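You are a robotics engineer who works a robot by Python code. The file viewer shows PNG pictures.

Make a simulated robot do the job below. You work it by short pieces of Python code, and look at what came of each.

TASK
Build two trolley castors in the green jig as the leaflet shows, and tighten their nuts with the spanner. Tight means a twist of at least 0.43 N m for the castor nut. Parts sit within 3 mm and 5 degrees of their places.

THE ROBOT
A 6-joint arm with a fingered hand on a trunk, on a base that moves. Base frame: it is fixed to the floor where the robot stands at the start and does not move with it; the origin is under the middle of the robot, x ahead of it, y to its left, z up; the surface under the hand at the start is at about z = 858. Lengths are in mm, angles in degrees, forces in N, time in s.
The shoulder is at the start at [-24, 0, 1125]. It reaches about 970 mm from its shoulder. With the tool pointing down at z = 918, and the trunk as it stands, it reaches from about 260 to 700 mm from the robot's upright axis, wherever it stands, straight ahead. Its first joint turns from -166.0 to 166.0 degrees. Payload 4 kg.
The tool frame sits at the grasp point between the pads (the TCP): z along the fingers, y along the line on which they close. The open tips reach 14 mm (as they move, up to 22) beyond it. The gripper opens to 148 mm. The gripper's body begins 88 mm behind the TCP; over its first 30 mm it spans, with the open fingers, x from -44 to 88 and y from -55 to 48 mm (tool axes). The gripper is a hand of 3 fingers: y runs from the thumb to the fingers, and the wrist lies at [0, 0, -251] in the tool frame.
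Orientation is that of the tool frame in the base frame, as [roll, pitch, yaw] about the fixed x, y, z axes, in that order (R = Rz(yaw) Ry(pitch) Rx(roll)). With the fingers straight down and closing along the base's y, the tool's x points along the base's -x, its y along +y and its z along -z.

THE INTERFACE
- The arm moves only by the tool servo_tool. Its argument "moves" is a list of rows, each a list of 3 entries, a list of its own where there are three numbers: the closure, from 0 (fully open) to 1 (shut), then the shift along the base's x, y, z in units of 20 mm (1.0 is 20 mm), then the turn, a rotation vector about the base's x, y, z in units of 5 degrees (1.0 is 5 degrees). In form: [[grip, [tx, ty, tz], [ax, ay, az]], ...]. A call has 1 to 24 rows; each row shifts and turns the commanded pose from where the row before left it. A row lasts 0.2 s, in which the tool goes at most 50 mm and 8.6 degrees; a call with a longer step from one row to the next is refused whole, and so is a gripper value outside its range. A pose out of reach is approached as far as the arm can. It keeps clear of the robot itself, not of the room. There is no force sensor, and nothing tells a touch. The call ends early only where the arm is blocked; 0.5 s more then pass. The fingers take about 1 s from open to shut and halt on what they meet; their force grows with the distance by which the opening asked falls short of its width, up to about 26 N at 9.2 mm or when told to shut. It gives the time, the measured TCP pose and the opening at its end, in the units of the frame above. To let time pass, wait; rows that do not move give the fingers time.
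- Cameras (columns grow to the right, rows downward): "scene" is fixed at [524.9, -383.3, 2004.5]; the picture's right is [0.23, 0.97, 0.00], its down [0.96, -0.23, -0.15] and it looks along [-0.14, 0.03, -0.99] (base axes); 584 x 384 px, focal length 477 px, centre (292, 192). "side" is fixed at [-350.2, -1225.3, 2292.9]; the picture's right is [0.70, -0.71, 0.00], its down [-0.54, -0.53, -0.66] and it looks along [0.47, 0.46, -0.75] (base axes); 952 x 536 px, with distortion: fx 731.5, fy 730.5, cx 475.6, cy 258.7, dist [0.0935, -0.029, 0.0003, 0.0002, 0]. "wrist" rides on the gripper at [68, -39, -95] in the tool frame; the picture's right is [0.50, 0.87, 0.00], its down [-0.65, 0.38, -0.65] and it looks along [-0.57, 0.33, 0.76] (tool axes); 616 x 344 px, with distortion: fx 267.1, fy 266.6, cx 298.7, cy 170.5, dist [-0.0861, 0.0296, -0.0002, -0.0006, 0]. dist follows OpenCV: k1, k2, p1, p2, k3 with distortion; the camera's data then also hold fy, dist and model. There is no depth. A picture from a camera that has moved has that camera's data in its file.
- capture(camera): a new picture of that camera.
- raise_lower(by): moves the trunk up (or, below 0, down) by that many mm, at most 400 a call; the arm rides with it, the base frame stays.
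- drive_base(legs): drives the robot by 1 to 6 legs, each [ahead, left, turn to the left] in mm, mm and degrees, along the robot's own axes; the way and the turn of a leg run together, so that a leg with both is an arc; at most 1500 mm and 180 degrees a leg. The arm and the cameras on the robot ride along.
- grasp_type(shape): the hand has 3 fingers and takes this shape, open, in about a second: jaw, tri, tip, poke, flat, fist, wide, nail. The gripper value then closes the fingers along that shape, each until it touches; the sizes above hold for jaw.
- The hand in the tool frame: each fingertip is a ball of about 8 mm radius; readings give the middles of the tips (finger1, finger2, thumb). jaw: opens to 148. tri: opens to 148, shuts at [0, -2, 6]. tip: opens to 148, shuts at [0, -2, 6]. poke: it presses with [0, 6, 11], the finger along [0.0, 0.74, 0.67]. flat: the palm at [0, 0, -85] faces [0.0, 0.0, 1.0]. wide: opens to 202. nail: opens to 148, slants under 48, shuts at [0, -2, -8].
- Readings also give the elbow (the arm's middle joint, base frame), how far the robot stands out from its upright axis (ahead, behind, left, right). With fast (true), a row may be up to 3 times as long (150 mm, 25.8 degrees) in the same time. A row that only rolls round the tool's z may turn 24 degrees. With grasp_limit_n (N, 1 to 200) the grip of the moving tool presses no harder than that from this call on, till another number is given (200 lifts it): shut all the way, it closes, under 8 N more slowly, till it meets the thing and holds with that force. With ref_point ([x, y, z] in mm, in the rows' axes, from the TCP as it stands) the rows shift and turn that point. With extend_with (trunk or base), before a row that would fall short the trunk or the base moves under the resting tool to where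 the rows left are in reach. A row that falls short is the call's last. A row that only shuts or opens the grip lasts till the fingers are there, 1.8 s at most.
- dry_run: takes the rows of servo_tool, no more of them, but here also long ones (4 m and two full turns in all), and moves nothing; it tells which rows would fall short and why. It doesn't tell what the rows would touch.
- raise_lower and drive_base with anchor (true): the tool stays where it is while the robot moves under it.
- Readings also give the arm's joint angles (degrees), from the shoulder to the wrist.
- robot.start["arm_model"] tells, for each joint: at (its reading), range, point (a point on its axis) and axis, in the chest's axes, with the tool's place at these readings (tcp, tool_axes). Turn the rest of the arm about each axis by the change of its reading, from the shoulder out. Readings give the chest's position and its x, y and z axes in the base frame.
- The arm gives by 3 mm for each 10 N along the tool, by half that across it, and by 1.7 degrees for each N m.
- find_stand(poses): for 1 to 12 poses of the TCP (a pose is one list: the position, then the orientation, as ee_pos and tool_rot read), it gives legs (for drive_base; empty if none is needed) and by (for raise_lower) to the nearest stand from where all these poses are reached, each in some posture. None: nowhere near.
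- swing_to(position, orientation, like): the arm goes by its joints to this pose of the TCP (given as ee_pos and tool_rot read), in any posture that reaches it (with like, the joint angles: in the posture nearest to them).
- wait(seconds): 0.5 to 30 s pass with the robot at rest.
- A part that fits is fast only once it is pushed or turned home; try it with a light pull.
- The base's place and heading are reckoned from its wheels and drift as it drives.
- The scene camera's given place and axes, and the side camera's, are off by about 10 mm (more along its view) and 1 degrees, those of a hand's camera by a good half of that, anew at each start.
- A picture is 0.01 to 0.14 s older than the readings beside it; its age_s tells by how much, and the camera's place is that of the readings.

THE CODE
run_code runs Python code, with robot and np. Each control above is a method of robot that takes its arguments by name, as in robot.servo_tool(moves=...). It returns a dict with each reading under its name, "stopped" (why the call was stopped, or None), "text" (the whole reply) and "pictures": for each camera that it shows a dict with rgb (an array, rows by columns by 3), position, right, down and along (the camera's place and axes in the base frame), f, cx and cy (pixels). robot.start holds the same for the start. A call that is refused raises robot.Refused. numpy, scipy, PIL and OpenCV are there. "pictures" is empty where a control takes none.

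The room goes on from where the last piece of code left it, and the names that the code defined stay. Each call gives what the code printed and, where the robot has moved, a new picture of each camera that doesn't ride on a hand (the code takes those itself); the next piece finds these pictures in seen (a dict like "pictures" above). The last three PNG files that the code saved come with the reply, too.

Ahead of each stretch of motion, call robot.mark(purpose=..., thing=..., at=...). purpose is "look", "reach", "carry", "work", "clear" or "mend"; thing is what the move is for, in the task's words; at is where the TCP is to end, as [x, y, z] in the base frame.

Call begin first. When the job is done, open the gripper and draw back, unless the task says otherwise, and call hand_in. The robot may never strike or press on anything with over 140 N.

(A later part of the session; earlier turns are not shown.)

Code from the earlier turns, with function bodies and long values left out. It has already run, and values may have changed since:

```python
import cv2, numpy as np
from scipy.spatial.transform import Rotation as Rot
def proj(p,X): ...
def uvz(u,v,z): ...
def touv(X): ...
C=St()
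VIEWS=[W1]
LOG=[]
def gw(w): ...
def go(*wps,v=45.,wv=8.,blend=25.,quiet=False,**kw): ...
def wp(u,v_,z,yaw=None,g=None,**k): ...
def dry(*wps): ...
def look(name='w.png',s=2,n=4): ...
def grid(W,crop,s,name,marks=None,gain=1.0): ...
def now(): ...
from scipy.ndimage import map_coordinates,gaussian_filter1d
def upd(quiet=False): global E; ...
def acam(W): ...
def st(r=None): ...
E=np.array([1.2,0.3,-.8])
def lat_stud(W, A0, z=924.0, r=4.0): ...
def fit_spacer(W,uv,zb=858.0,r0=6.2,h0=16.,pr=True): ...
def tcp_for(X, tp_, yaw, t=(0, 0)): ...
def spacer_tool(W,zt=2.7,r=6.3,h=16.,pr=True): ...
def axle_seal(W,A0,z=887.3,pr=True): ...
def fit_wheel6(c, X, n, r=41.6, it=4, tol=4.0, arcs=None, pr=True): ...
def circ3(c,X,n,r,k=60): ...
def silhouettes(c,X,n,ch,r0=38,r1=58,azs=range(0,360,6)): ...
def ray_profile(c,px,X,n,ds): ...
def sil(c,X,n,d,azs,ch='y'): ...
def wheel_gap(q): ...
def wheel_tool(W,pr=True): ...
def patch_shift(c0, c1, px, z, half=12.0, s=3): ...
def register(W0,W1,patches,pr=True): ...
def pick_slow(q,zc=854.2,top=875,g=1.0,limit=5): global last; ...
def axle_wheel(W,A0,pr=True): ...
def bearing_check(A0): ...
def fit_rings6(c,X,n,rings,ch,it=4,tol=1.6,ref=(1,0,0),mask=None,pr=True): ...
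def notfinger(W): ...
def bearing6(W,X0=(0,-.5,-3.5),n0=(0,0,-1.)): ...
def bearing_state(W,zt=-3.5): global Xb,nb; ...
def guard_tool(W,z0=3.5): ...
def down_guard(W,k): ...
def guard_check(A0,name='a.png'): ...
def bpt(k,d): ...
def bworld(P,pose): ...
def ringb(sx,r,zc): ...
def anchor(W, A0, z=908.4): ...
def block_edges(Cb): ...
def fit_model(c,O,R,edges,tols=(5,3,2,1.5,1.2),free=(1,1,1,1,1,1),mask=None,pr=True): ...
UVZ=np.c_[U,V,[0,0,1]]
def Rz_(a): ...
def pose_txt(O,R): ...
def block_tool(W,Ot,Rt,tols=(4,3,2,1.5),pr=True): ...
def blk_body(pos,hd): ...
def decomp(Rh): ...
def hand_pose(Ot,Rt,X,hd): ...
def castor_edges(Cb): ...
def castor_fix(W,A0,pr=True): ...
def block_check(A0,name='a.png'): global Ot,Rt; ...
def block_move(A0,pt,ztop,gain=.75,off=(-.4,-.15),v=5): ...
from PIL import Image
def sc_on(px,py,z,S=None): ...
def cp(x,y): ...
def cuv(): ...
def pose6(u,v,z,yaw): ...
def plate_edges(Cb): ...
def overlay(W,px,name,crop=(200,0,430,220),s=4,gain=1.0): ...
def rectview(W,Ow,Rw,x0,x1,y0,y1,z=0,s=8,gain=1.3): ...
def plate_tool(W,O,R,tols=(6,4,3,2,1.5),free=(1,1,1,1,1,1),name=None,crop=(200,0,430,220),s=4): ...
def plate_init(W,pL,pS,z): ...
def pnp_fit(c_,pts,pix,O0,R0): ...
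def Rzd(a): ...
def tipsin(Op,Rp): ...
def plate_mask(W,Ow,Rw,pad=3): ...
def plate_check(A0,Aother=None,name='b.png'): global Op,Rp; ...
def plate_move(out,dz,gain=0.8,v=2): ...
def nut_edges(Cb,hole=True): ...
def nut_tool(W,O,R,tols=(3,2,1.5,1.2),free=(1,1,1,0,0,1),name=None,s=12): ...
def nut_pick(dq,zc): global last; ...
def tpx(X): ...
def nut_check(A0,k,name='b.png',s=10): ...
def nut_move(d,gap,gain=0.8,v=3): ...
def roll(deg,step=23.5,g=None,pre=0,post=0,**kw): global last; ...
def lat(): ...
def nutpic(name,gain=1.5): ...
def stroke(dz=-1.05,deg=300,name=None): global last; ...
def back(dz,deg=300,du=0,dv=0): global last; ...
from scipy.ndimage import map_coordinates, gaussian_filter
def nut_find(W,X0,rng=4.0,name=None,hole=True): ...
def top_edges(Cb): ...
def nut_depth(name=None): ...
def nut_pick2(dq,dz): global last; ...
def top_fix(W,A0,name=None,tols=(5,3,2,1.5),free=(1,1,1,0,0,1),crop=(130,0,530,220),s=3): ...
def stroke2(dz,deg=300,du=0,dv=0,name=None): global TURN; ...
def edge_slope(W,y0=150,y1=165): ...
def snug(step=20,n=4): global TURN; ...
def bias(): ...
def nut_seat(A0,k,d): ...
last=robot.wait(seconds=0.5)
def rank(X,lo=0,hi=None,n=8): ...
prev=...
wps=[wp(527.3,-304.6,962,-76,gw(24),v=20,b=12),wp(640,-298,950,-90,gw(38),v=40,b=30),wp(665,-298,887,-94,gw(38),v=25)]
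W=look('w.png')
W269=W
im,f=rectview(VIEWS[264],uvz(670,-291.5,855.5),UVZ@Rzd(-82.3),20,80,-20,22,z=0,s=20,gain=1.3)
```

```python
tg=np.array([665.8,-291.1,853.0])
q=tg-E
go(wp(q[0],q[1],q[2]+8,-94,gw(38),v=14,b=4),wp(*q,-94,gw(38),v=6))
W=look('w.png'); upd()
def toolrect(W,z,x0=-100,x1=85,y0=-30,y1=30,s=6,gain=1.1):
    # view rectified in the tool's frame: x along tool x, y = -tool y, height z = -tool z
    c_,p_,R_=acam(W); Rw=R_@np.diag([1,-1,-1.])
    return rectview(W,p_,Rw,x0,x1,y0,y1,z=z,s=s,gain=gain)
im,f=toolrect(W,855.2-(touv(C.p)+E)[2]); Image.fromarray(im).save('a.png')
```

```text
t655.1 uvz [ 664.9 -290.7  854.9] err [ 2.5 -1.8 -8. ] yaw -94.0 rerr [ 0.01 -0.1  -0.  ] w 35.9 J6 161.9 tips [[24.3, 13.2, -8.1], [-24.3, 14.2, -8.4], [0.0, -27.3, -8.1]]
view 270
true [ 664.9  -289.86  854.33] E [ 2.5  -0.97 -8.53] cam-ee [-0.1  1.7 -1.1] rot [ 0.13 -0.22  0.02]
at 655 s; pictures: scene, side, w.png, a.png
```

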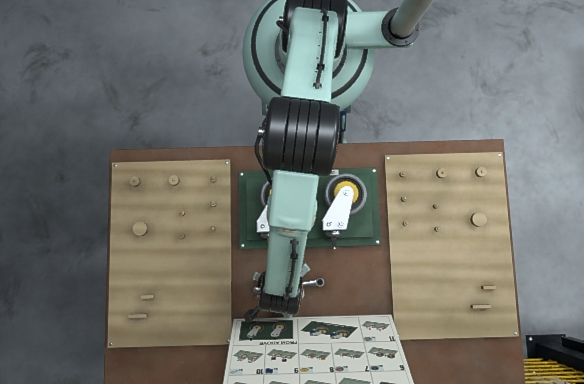

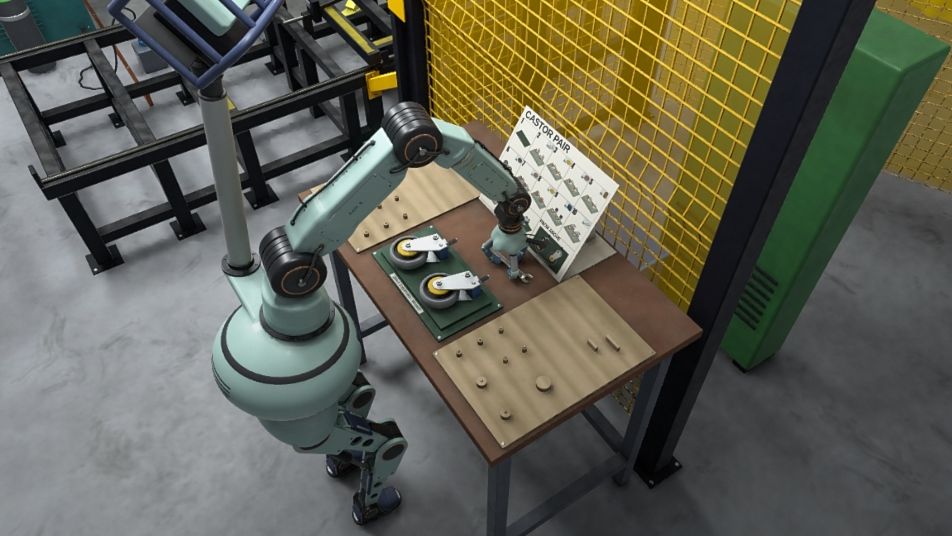

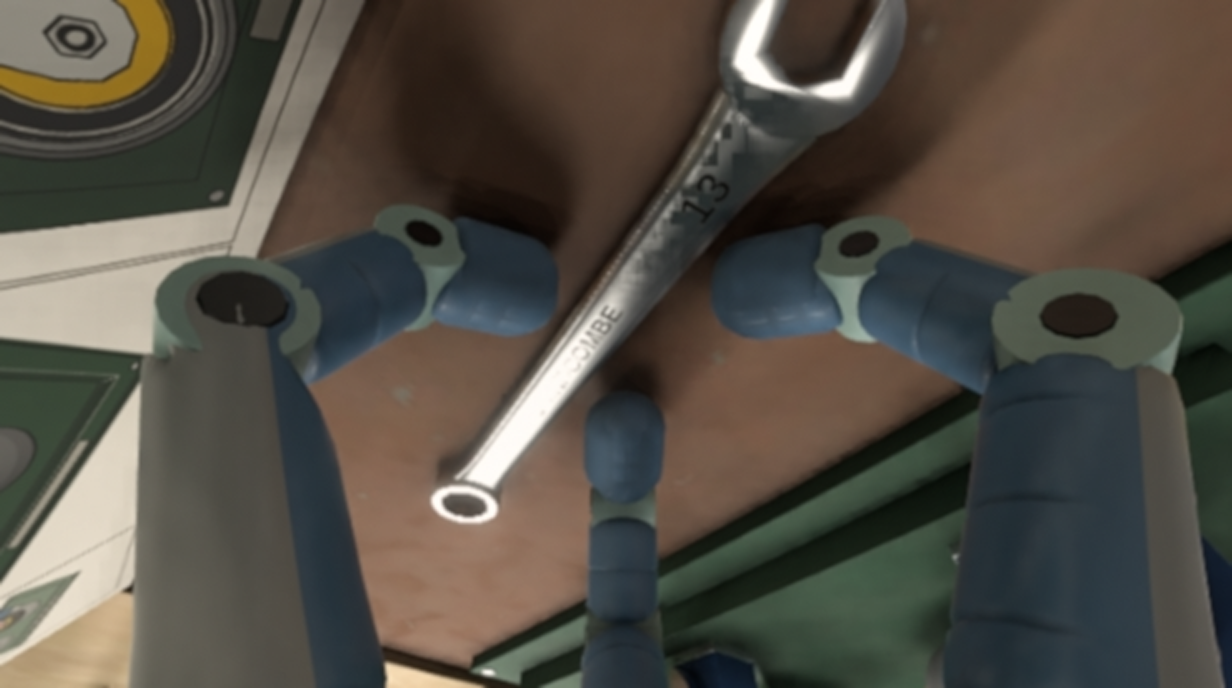

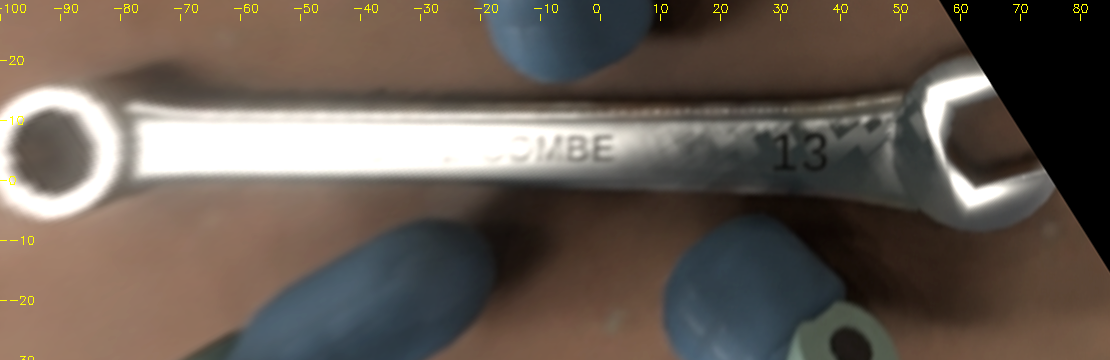

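```python
q=cuv()+np.array([0.3,-1.8,-7.0])
go(wp(*q,-94,gw(38),v=4))
upd()
e_=touv(np.array(last['ee_pos'])-C.p)
if e_[2]<-7.6:
    print('no touch yet')
else:
    go(dict(g=1.0),grasp_limit_n=6)
W=look('w.png'); upd(); print(lat())
im,f=toolrect(W,855.2-(touv(C.p)+E)[2]); Image.fromarray(im).save('a.png')
```

```text
t655.9 uvz [ 665.8 -292.3  849.9] err [ 3.1 -1.7 -6. ] yaw -94.0 rerr [ 0.14 -0.28  0.1 ] w 36.7 J6 161.7 tips [[24.3, 13.2, -8.1], [-24.3, 14.2, -8.4], [0.0, -27.3, -8.1]]
true [ 666.01 -291.82  849.41] E [ 3.31 -1.13 -6.45] cam-ee [ 0.5  1.1 -1. ] rot [ 0.07 -0.3   0.13]
t656.8 uvz [ 665.2 -292.2  849.4] err [ 2.5 -1.5 -6.5] yaw -94.0 rerr [ 0.14 -0.28  0.1 ] w 22.1 J6 161.6 tips [[16.7, 9.1, -9.0], [-14.6, 8.3, -8.7], [0.7, -19.1, -8.3]]
view 271
true [ 665.42 -291.67  848.58] E [ 2.72 -0.99 -7.28] cam-ee [ 0.4  1.  -1.6] rot [ 0.14 -0.23 -0.02]
(array([-0.5,  0.1,  0.7]), array([19. , 16.8, 19.1]))
at 657 s; pictures: scene, side, w.png, a.png
```

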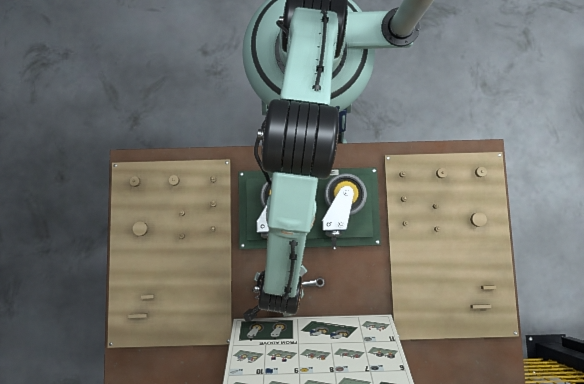

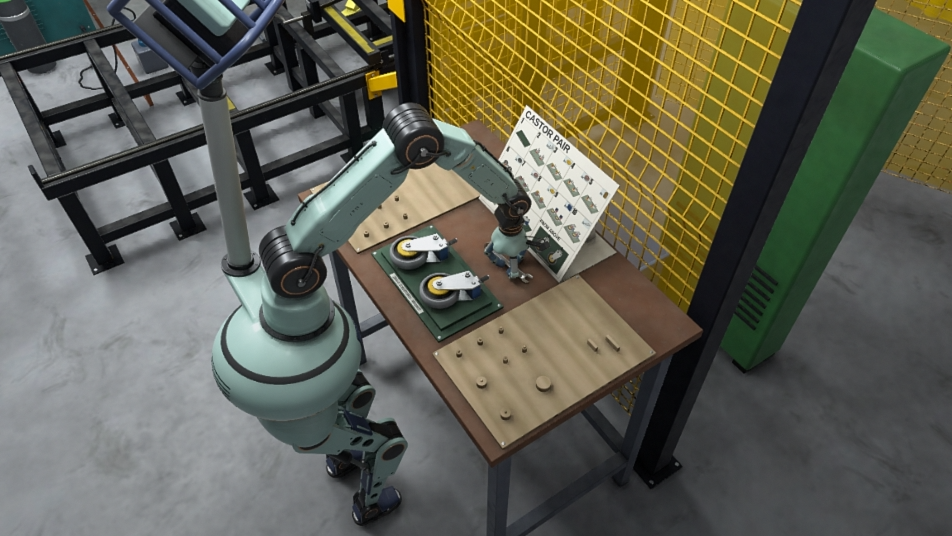

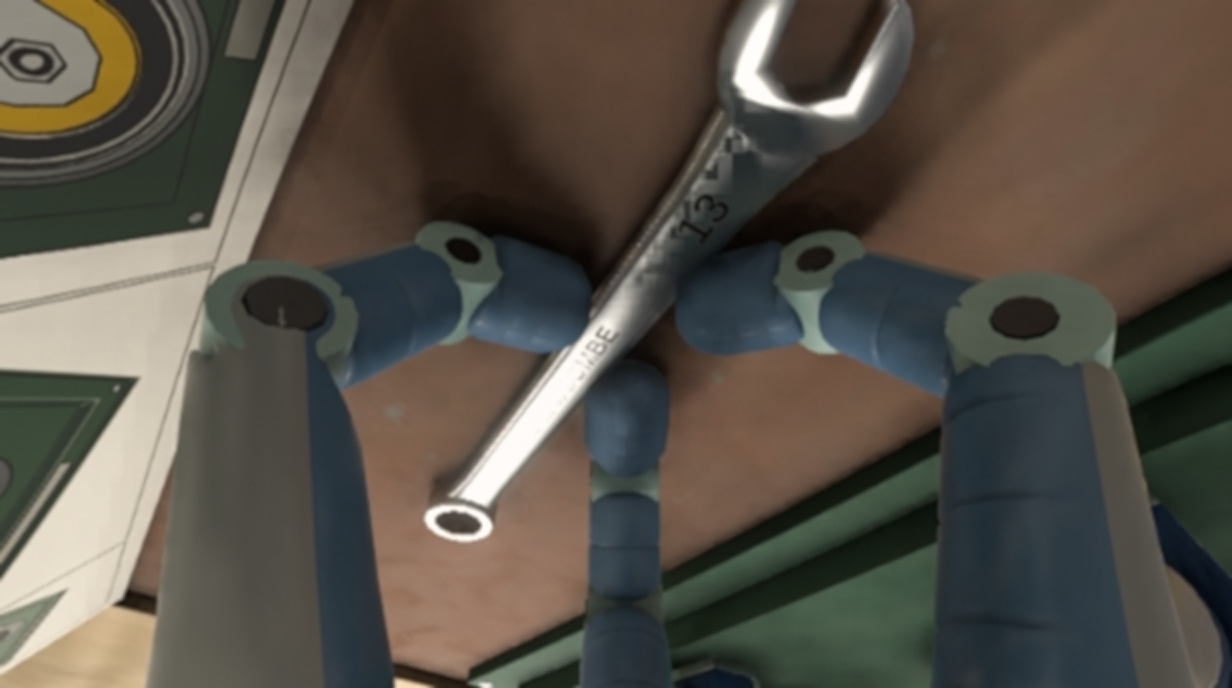

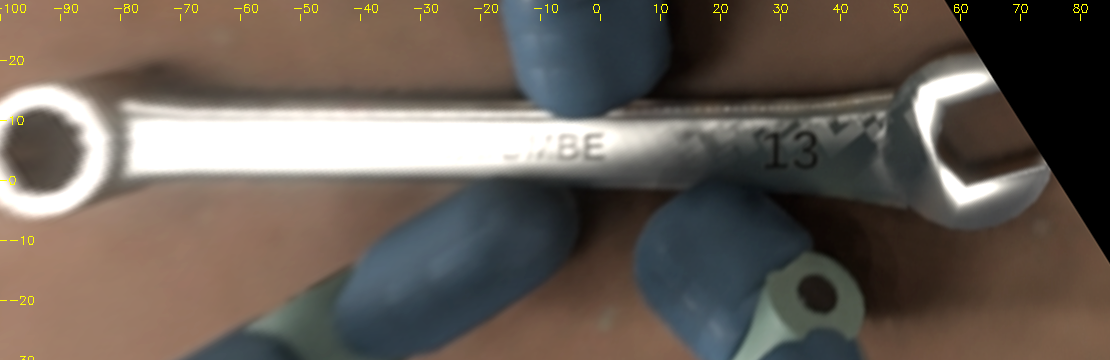

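```python
W271=W
q=cuv()+np.array([0,0,-1.0])
go(wp(*q,-94,1.0,v=0.34),grasp_limit_n=13)
W=look('w.png'); upd(); print(lat())
im,f=toolrect(W,855.2-(touv(C.p)+E)[2]); Image.fromarray(im).save('a.png')
```

```text
t657.9 uvz [ 664.5 -293.2  850.9] err [ 1.8 -2.5 -4. ] yaw -94.0 rerr [ 0.13 -0.18  0.1 ] w 9.9 J6 161.5 tips [[7.7, 5.1, -7.4], [-5.8, 3.5, -7.0], [-0.4, -21.2, -7.5]]
view 272
true [ 664.72 -292.37  850.68] E [ 2.02 -1.68 -4.18] cam-ee [ 0.4  1.7 -0.4] rot [ 0.19 -0.29  0.03]
(array([ 0.6, -0.1, -0.4]), array([ 9.2,  6.8, 21.2]))
at 658 s; pictures: scene, side, w.png, a.png
```

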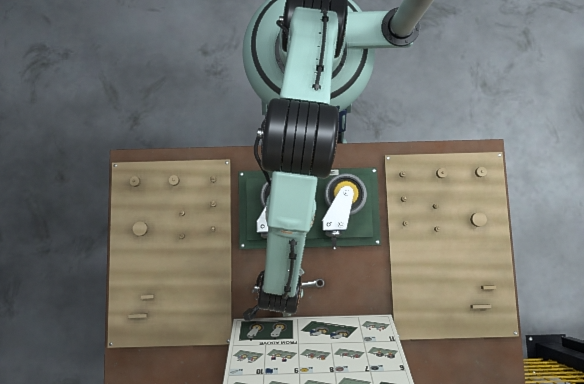

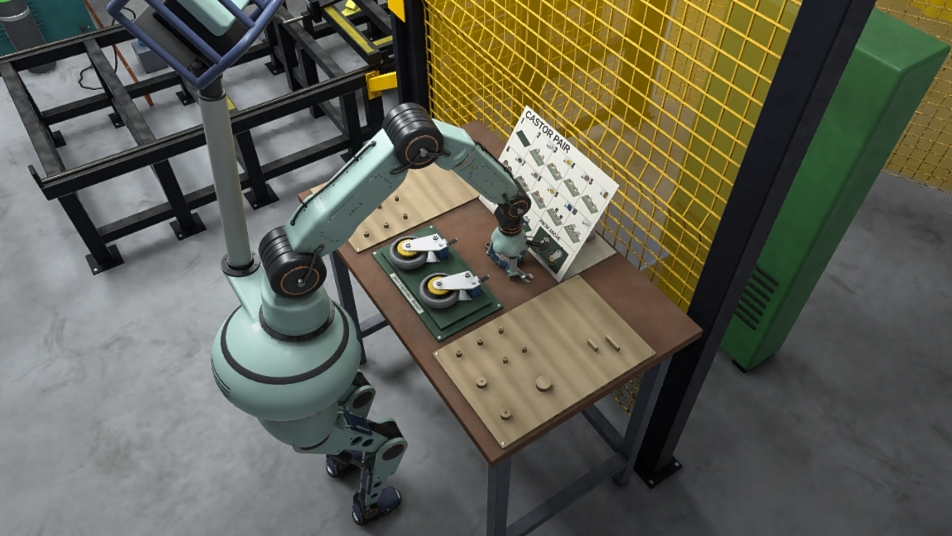

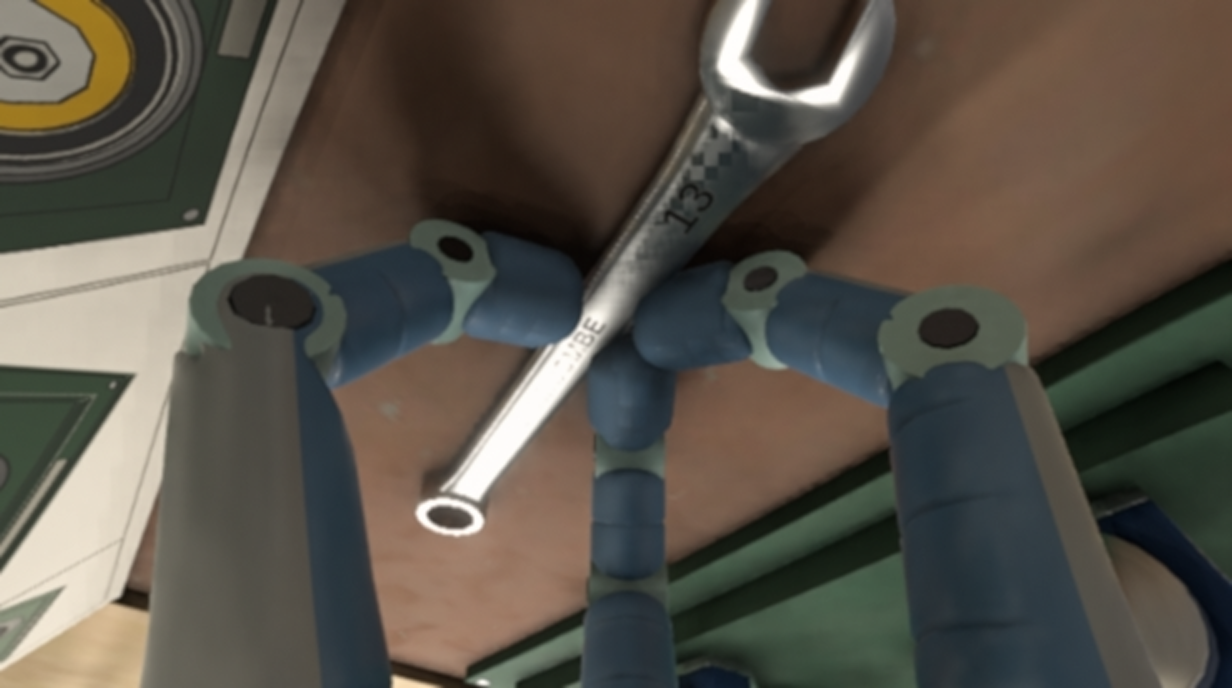

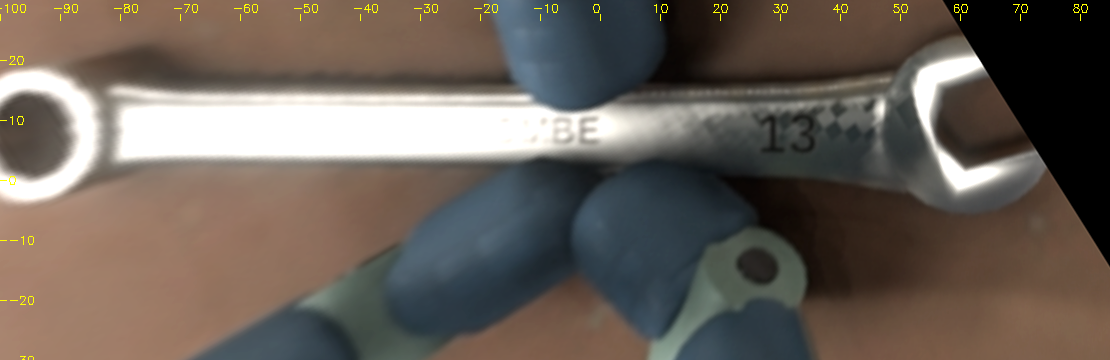

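```python
W272=W
robot.mark(purpose='carry',thing='spanner',at=list(uvz(490,-343,930)))
q=cuv()+np.array([0,0,11.0])
go(wp(*q,-94,1.0,v=2.2))
W=look('w.png'); upd(); print(lat())
im,f=toolrect(W,4.6); Image.fromarray(im).save('a.png')
```

```text
t659.2 uvz [ 663.3 -292.8  858.1] err [ 0.6 -2.1 -7.8] yaw -94.0 rerr [ 0.13 -0.18  0.1 ] w 8.6 J6 161.7 tips [[7.1, 5.2, -8.0], [-5.4, 3.3, -8.0], [0.8, -20.0, -7.5]]
view 273
true [ 664.14 -291.71  858.73] E [ 1.44 -1.02 -7.13] cam-ee [1.6 2.1 1.3] rot [ 0.07 -0.27  0.03]
(array([ 1. , -0.2,  0.8]), array([ 8.8,  6.3, 20. ]))
at 659 s; pictures: scene, side, w.png, a.png
```

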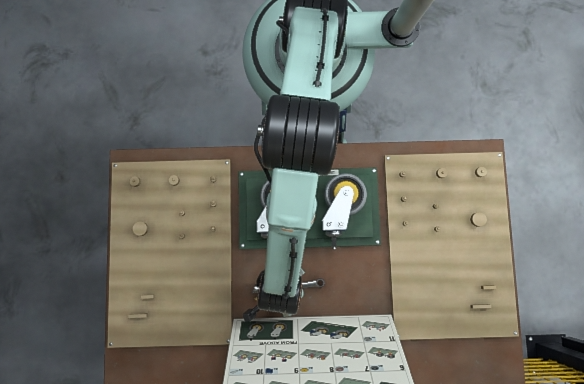

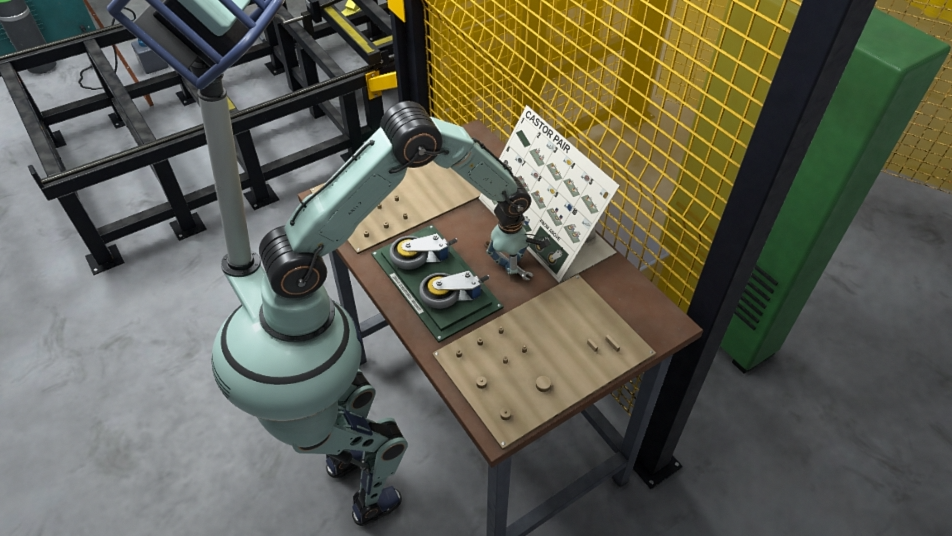

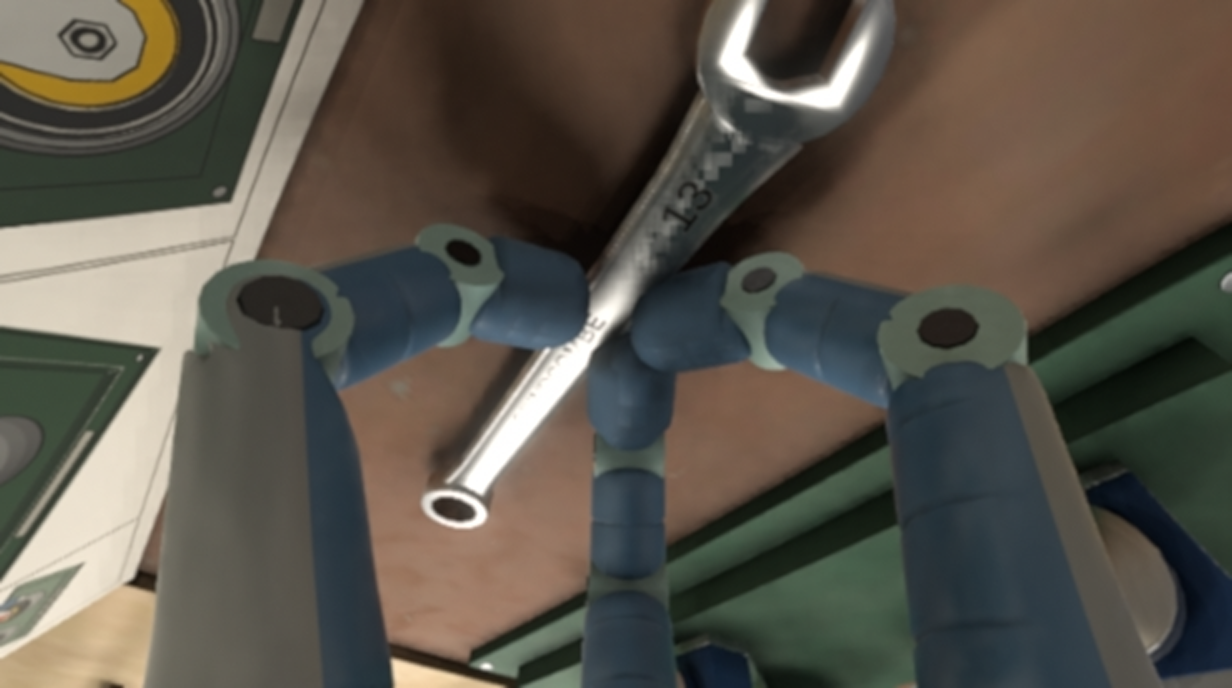

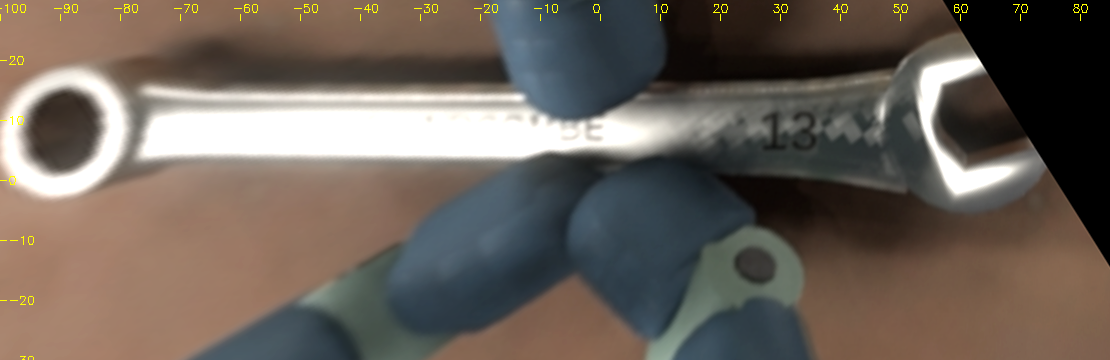

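```python
W273=W
O269=uvz(670,-291.5,855.0)+UVZ@Rzd(-82.3)@np.array([62.5,1.3,0]); R269=UVZ@Rzd(-82.3)
im,f=rectview(W269,O269,R269,-35,15,-18,18,z=0,s=20,gain=1.5); Image.fromarray(im).save('a.png')
im1,f=rectview(W269,O269,R269,-165,-125,-15,15,z=4.3,s=15,gain=1.0)
im2,f=rectview(VIEWS[270],O269,R269,-165,-125,-15,15,z=4.3,s=15,gain=1.0)
im3,f=rectview(VIEWS[266],O269,R269,-165,-125,-15,15,z=4.3,s=15,gain=1.0)
im4,f=rectview(VIEWS[171],O269,R269,-165,-125,-15,15,z=4.3,s=15,gain=1.0)
Image.fromarray(np.vstack([np.hstack([im1,im2]),np.hstack([im3,im4])])).save('b.png')
a=grid(W272,(270,0,460,190),4,None,gain=1.4); b=grid(W273,(270,0,460,190),4,None,gain=1.4)
Image.fromarray(np.hstack([a,b])).save('c.png')
```

```text
at 659 s; pictures: a.png, b.png, c.png
```

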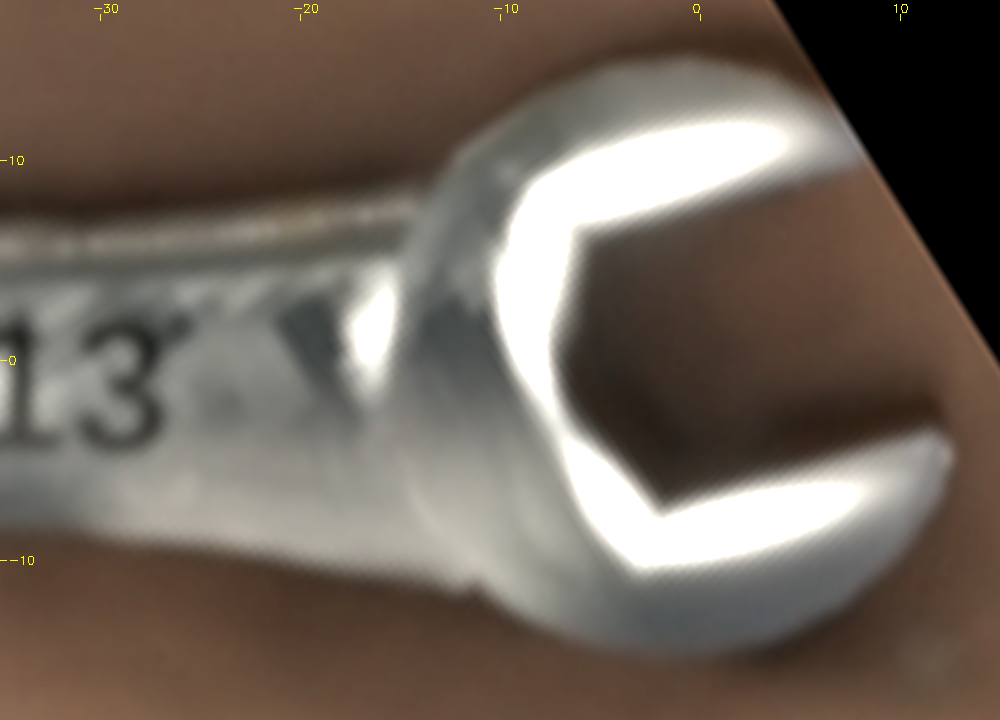

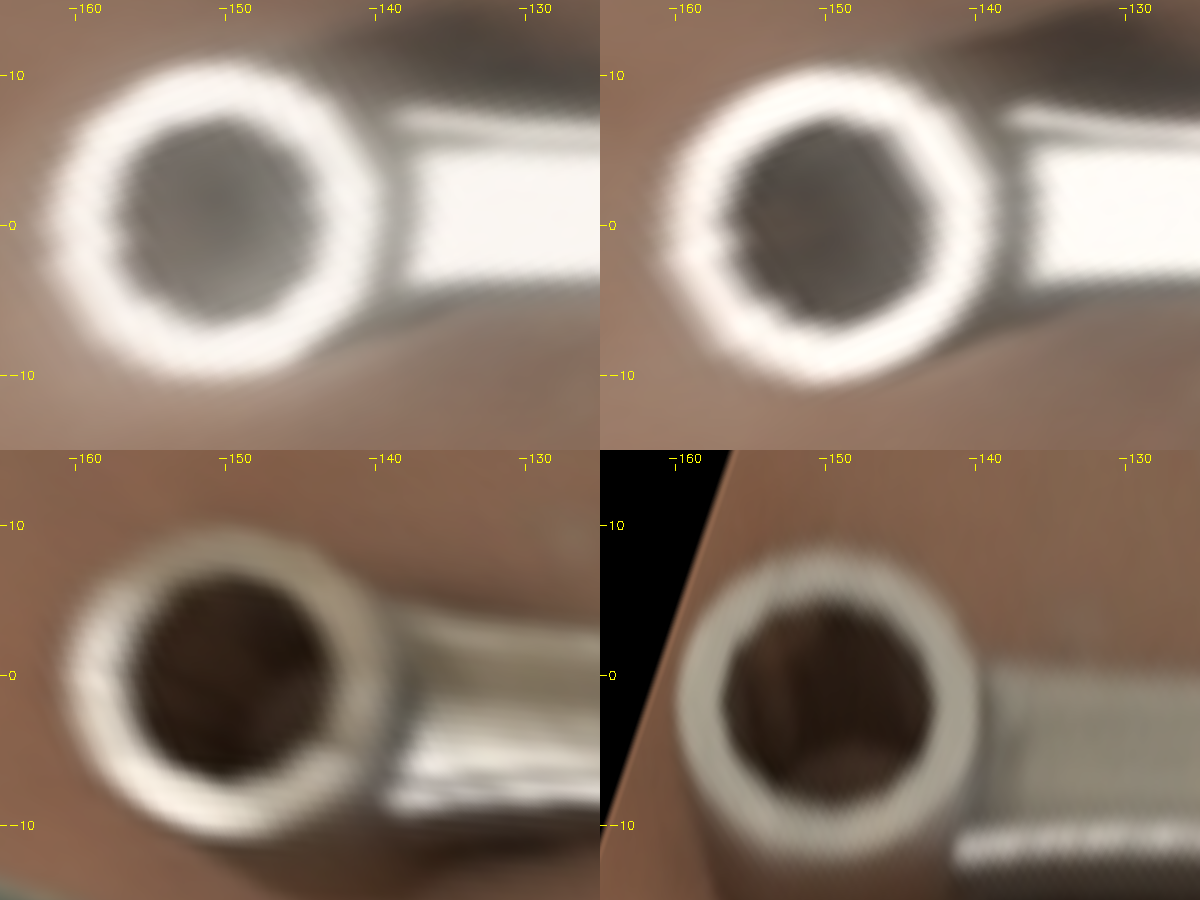

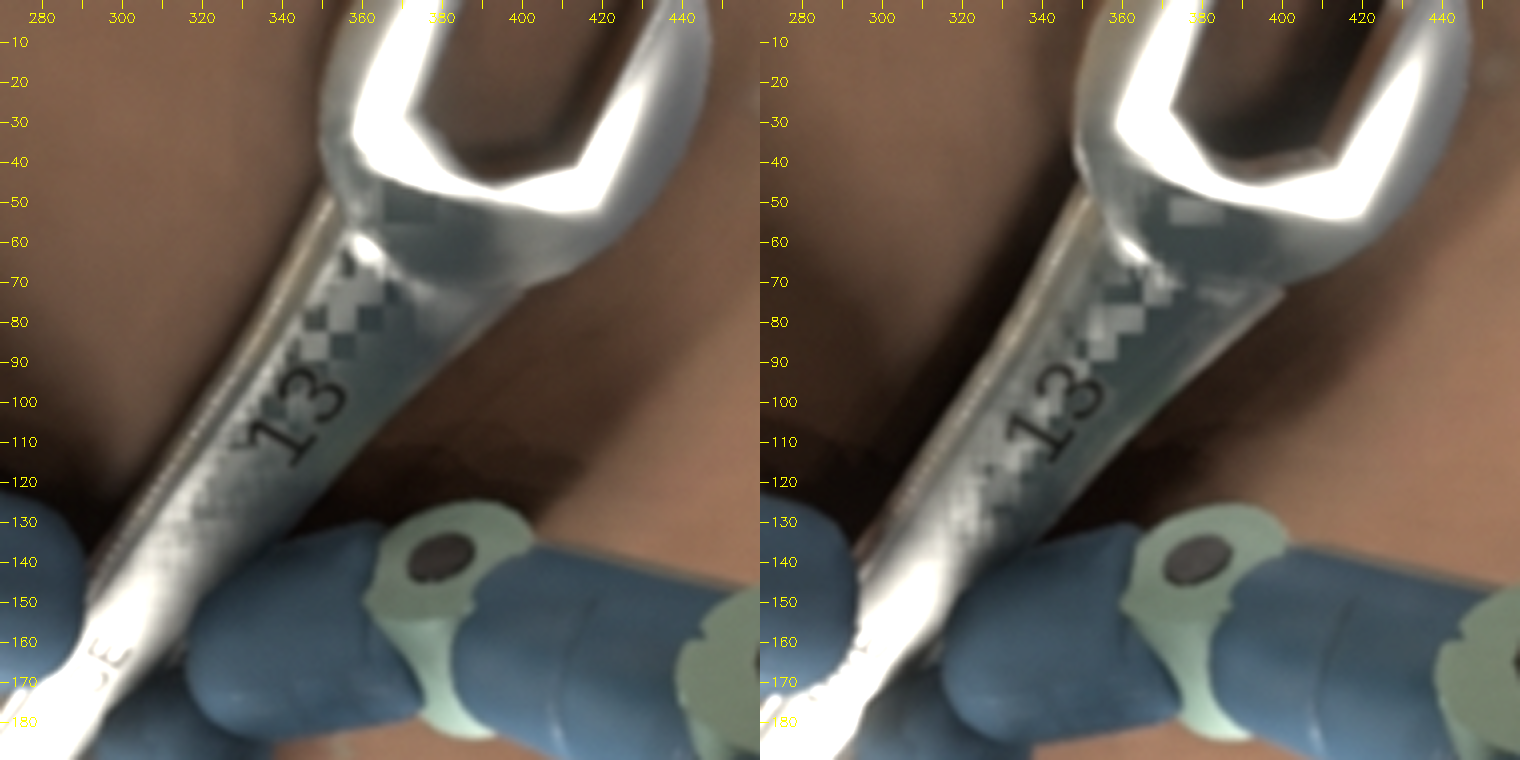

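```python
def seg(a,b,n,z=0):
    a=np.array(a,float);b=np.array(b,float);t=np.linspace(0,1,n)[:,None];P=a*(1-t)+b*t;T=(b-a)/np.linalg.norm(b-a)
    return np.c_[P,np.full(n,z)],np.tile(np.r_[T,0],(n,1))
def arc(c,r,a0,a1,n,z=0):
    a=np.radians(np.linspace(a0,a1,n));return np.c_[c[0]+r*np.cos(a),c[1]+r*np.sin(a),np.full(n,z)],np.c_[-np.sin(a),np.cos(a),0*a]
parts=[seg((-0.8,-7.0),(10.5,-3.75),12),seg((-4.6,6.35),(6,9.15),10),seg((-5.8,5.0),(-6.8,1.5),4),seg((-5.8,-2.6),(-2.7,-6.4),5),
       arc((-1.2,0.1),15,-125,-35,16,-0.4),arc((-1.2,0.1),15,85,135,10,-0.4),
       arc((-150,0.2),6.7,0,345,24,4.3),arc((-150,0.2),10.6,50,310,18,4.3),
       seg((-14,-11.1),(-30,-8.9),8,-0.3),seg((-32,-8.6),(-42,-7.8),5,-0.3)]
SP=np.vstack([p[0] for p in parts]);ST=np.vstack([p[1] for p in parts]);SID=np.concatenate([[k]*len(p[0]) for k,p in enumerate(parts)])
def sp_edges(cv=None): return SP,ST
FL=np.diag([1,-1,-1.])
def sp_fit(W,Ot=None,Rt=None,free=(1,1,1,1,1,1),tols=(5,3,2,1.5),name=None,pr=True,mask=None,O=None,R=None):
    c_,p_,R_=acam(W)
    if O is None: O=p_+R_@Ot; R=R_@Rt
    nf=notfinger(W)
    O,R,px=fit_model(c_,O,R,sp_edges,tols,free,mask=mask,pr=pr)
    Ot=R_.T@(O-p_);Rt=R_.T@R
    e=Rot.from_matrix(FL@Rt).as_euler('xyz',degrees=True)
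    if pr: print('jaw in tool',Ot.round(2),'roll,pitch,yaw',e.round(2),'ring',(Ot+Rt@[-150,0.2,4.3]).round(1),'| world',touv(O).round(2))
    if name:
        overlay(W,px,'_1.png',(320,0,460,130),5); overlay(W,px,'_2.png',(195,225,265,290),10)
        Image.fromarray(np.hstack([np.array(Image.open('_1.png')),np.array(Image.open('_2.png'))])).save(name)
    return Ot,Rt,O,R
for i in (269,270,271,272):
    O0=O269+ (uvz(2,0,0) if i==272 else 0)
    r=sp_fit(VIEWS[i],O=O0,R=R269,free=(1,1,1,0,0,1),tols=(8,5,3,2,1.5),name='a.png' if i==272 else None)
    r6=sp_fit(VIEWS[i],r[0],r[1],tols=(2,1.5))
r=sp_fit(W273,r[0],r[1],tols=(8,5,3,2,1.5),name='b.png')
```

```text
res 0.28 79 / 112
jaw in tool [53.83 -4.06 21.87] roll,pitch,yaw [-0.11 -0.04 -0.01] ring [-96.2  -4.3  17.7] | world [ 679.63 -353.    855.24]
res 0.22 82 / 112
jaw in tool [53.86 -3.81 22.55] roll,pitch,yaw [-0.43  0.24 -0.1 ] ring [-96.1  -4.3  17.6] | world [ 679.39 -353.07  854.56]
res 0.31 75 / 112
jaw in tool [64.01 -5.65 -0.11] roll,pitch,yaw [-0.23 -0.1  -0.05] ring [-86.   -6.   -4.1] | world [ 679.15 -352.51  854.35]
res 0.2 80 / 112
jaw in tool [64.19 -5.36  0.44] roll,pitch,yaw [ 0.4   0.15 -0.19] ring [-85.8  -6.   -4.3] | world [ 678.89 -352.73  853.8 ]
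res 0.35 74 / 112
jaw in tool [62.5  -5.83 -5.73] roll,pitch,yaw [-0.24 -0.1  -0.09] ring [-87.5  -6.3  -9.8] | world [ 679.58 -352.84  854.22]
res 0.23 86 / 112
jaw in tool [62.65 -5.59 -5.22] roll,pitch,yaw [-0.02  0.14 -0.2 ] ring [-87.3  -6.3  -9.9] | world [ 679.36 -353.02  853.71]
res 0.32 63 / 112
jaw in tool [62.36 -9.18 -4.79] roll,pitch,yaw [-0.32 -0.14  0.07] ring [-87.7  -9.2  -8.7] | world [ 682.24 -352.92  855.36]
res 0.25 77 / 112
jaw in tool [62.49 -8.86 -4.13] roll,pitch,yaw [ 0.08  0.14 -0.07] ring [-87.5  -9.2  -8.8] | world [ 681.94 -353.1   854.7 ]
res 0.33 70 / 112
jaw in tool [62.29 -9.24 -4.15] roll,pitch,yaw [-2.99 -1.05  0.43] ring [-87.8  -8.6  -5.7] | world [ 681.71 -352.18  862.88]
at 659 s; pictures: _1.png, _2.png, b.png
```

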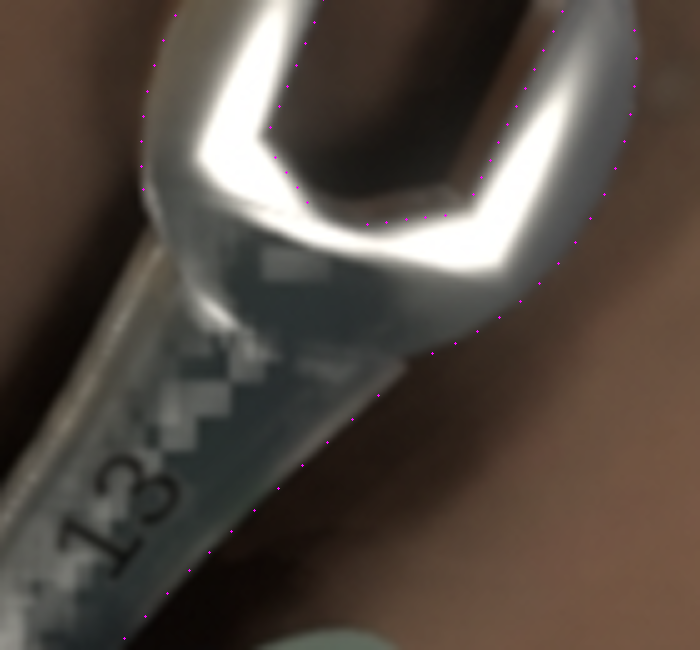

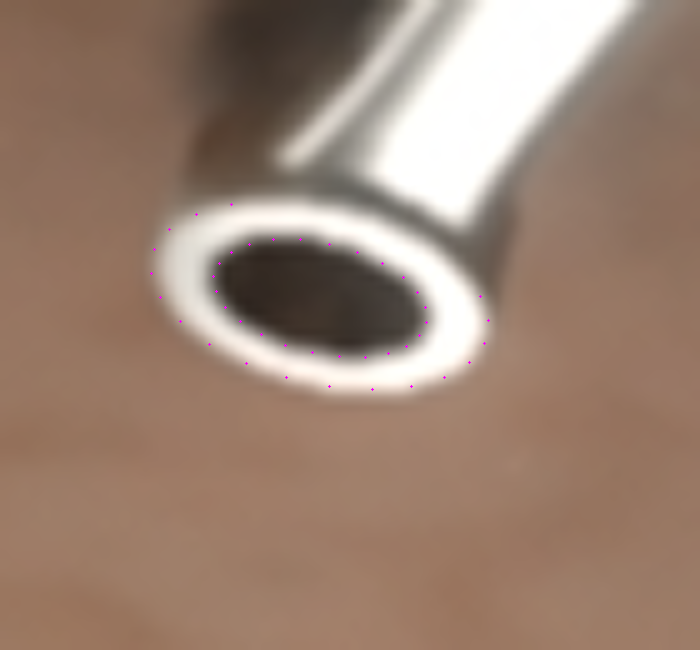

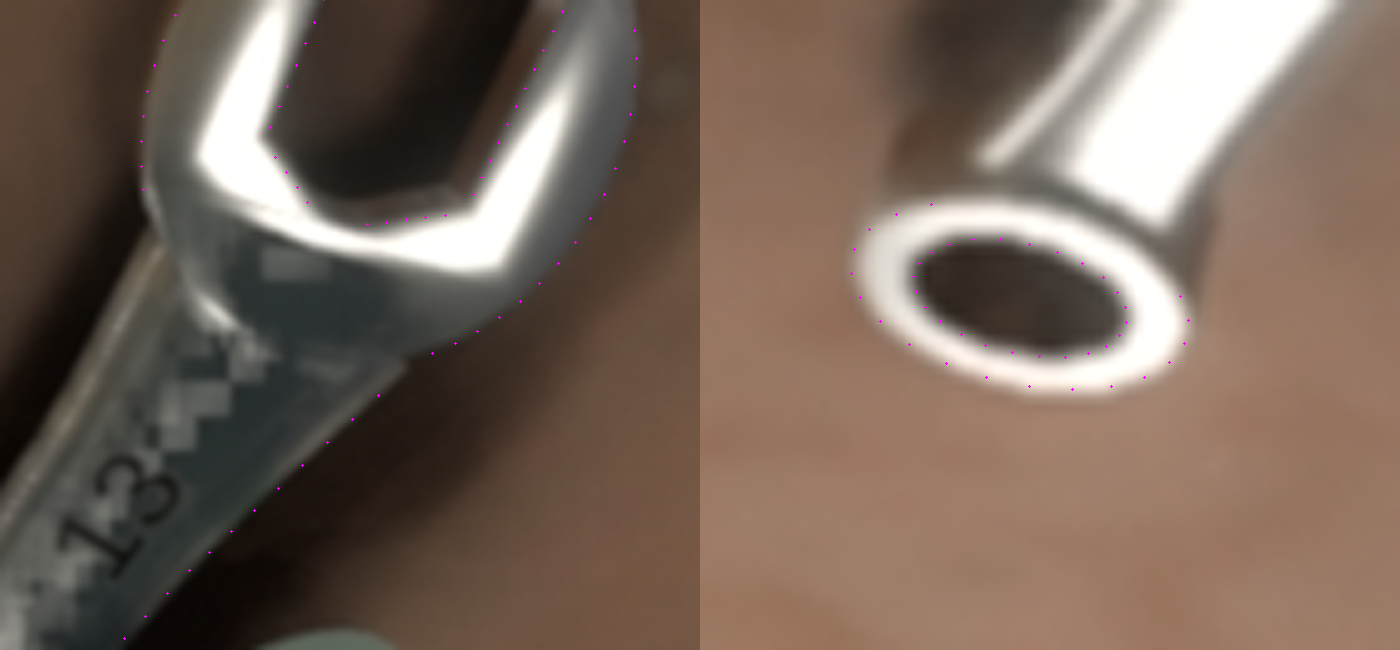

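```python
def edge_off(W,O,R,tol=2.0):
    c,_,_=acam(W);img=c['rgb'].astype(np.float32)
    Pw=O+SP@R.T;N=np.c_[-ST[:,1],ST[:,0],0*ST[:,0]]
    q=proj(c,Pw);tq=proj(c,Pw+.2*ST@R.T)-q;tq/=np.linalg.norm(tq,axis=1)[:,None];nq=np.c_[-tq[:,1],tq[:,0]]
    sc=((proj(c,Pw+N@R.T)-q)*nq).sum(1)
    k=np.linspace(-tol,tol,41);S=q[:,None]+k[None,:,None]*nq[:,None]
    gr=np.sqrt(sum(gaussian_filter1d(map_coordinates(img[...,j],[S[...,1],S[...,0]],order=3,mode='nearest'),3.5,axis=1,order=1)**2 for j in range(3)))/(k[1]-k[0])
    i=gr.argmax(1);m=gr[np.arange(len(i)),i];ok=(i>1)&(i<39)&(m>7)&(q[:,1]>3)
    return np.where(ok,k[i]/sc,np.nan),N
offs=[]
for i in (269,270,271,272):
    r=sp_fit(VIEWS[i],O=O269+(uvz(2.4,0,0) if i==272 else 0),R=R269,free=(1,1,1,0,0,1),tols=(8,5,3,2,1.5),pr=False)
    r=sp_fit(VIEWS[i],r[0],r[1],tols=(2,1.5),pr=False)
    o,N=edge_off(VIEWS[i],r[2],r[3]);offs.append(o)
import warnings
with warnings.catch_warnings():
    warnings.simplefilter('ignore'); om=np.nan_to_num(np.nanmedian(offs,0))
for k in range(10): print(k,om[SID==k].round(1))
SP=SP+N*om[:,None]
for i in (271,272):
    r=sp_fit(VIEWS[i],O=O269+(uvz(2.4,0,0) if i==272 else 0),R=R269,tols=(8,5,3,2,1.5))
for ro in (0,-5,-10,-15):
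    r2=sp_fit(W273,np.array([62.3,-9.2,-4.2]),FL@Rot.from_euler('xyz',[ro,-1,0.3],degrees=True).as_matrix(),tols=(5,3,3,2,2,1.5),name='a.png' if ro==-10 else None)
```

```text
0 [-0.1 -0.1 -0.1 -0.1 -0.1 -0.  -0.  -0.  -0.  -0.  -0.  -0. ]
1 [0.4 0.4 0.4 0.4 0.4 0.4 0.4 0.5 0.4 0.4]
2 [-0.3 -0.3 -0.4 -0.1]
3 [-0.4 -0.4 -0.3 -0.1  0. ]
4 [ 0.1  0.   0.1  0.1  0.   0.1  0.   0.1  0.1 -0.1  0.  -0.  -0.   0.
 -0.1 -0. ]
5 [-0.1 -0.   0.1  0.   0.1  0.1 -0.   0.   0.  -0. ]
6 [-0.2  0.  -0.2 -0.2 -0.2 -0.2 -0.3 -0.3 -0.2 -0.2 -0.1  0.  -0.1  0.1
 -0.1 -0.2 -0.1 -0.1 -0.2 -0.2 -0.2 -0.1 -0.4 -0.2]
7 [-0.2  0.   0.1  0.2  0.2  0.2  0.1 -0.1 -0.2 -0.3 -0.2 -0.1 -0.1 -0.
  0.1  0.3  0.3  0.2]
8 [-0.1 -0.1 -0.2 -0.3 -0.4 -0.4 -0.3 -0.1]
9 [0.1 0.1 0.3 0.4 0.5]
res 0.08 98 / 112
jaw in tool [62.61 -5.58 -5.19] roll,pitch,yaw [-0.09  0.15 -0.2 ] ring [-87.4  -6.3  -9.9] | world [ 679.34 -352.98  853.68]
res 0.07 95 / 112
jaw in tool [62.44 -8.93 -4.28] roll,pitch,yaw [ 0.24  0.07 -0.05] ring [-87.5  -9.2  -8.8] | world [ 682.   -353.04  854.85]
res 0.18 81 / 112
jaw in tool [62.22 -9.25 -4.19] roll,pitch,yaw [-3.68 -1.08  0.46] ring [-87.8  -8.5  -5.6] | world [ 681.7  -352.11  862.92]
res 0.18 83 / 112
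jaw in tool [62.22 -9.26 -4.22] roll,pitch,yaw [-3.62 -1.09  0.46] ring [-87.8  -8.5  -5.6] | world [ 681.71 -352.11  862.95]
res 0.17 81 / 112
jaw in tool [62.22 -9.26 -4.2 ] roll,pitch,yaw [-3.63 -1.09  0.46] ring [-87.8  -8.5  -5.6] | world [ 681.71 -352.11  862.94]
res 0.18 82 / 112
jaw in tool [62.22 -9.26 -4.21] roll,pitch,yaw [-3.66 -1.09  0.46] ring [-87.8  -8.5  -5.6] | world [ 681.71 -352.11  862.94]
at 659 s; pictures: _1.png, _2.png, a.png
```

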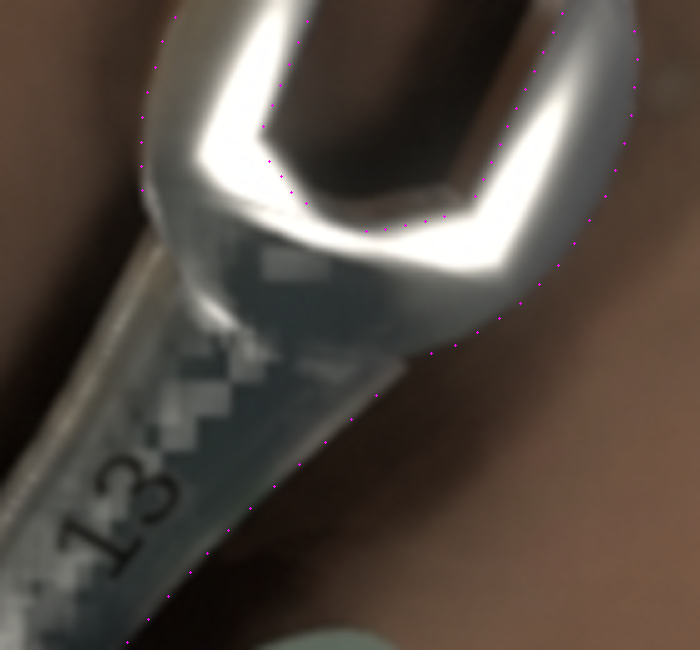

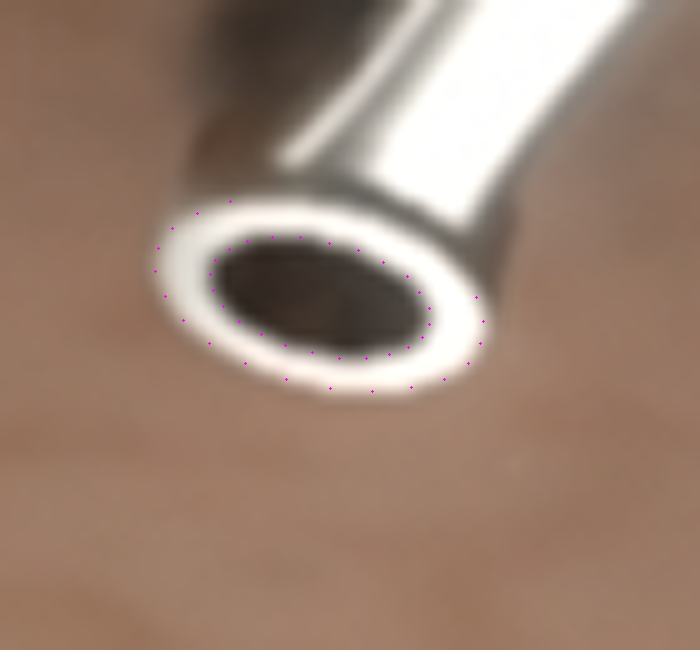

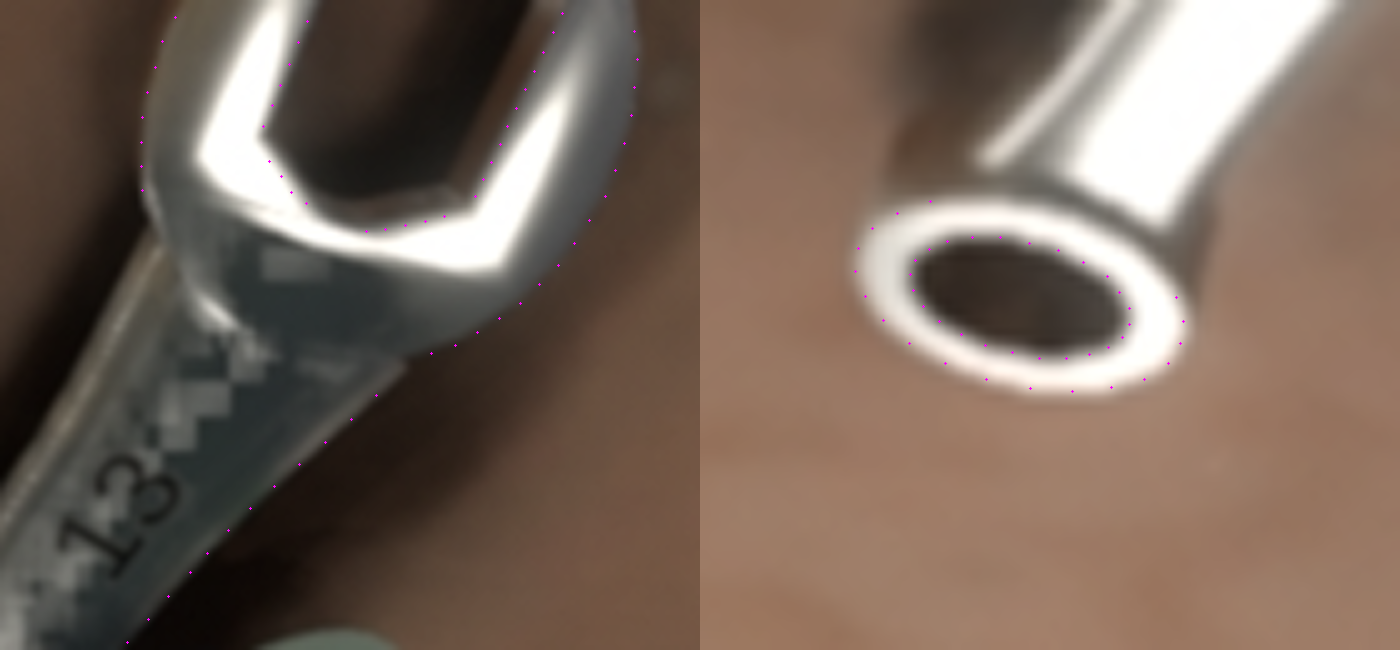

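```python
OT,RT=r2[0],r2[1]
last=robot.wait(seconds=3); st()
W=look(None)
OT,RT,_,_=sp_fit(W,OT,RT,tols=(5,3,2,1.5))
```

```text
t662.2 uvz [ 663.3 -292.7  858.6] err [ 0.6 -2.  -7.3] yaw -94.0 rerr [ 0.13 -0.18  0.1 ] w 8.7 J6 161.7 tips [[7.1, 5.2, -8.0], [-5.4, 3.3, -8.0], [0.8, -20.0, -7.5]]
view 274
res 0.16 80 / 112
jaw in tool [62.26 -9.29 -4.28] roll,pitch,yaw [-3.7  -1.11  0.47] ring [-87.8  -8.5  -5.6] | world [ 681.75 -352.08  863.47]
at 662 s; pictures: scene, side
```

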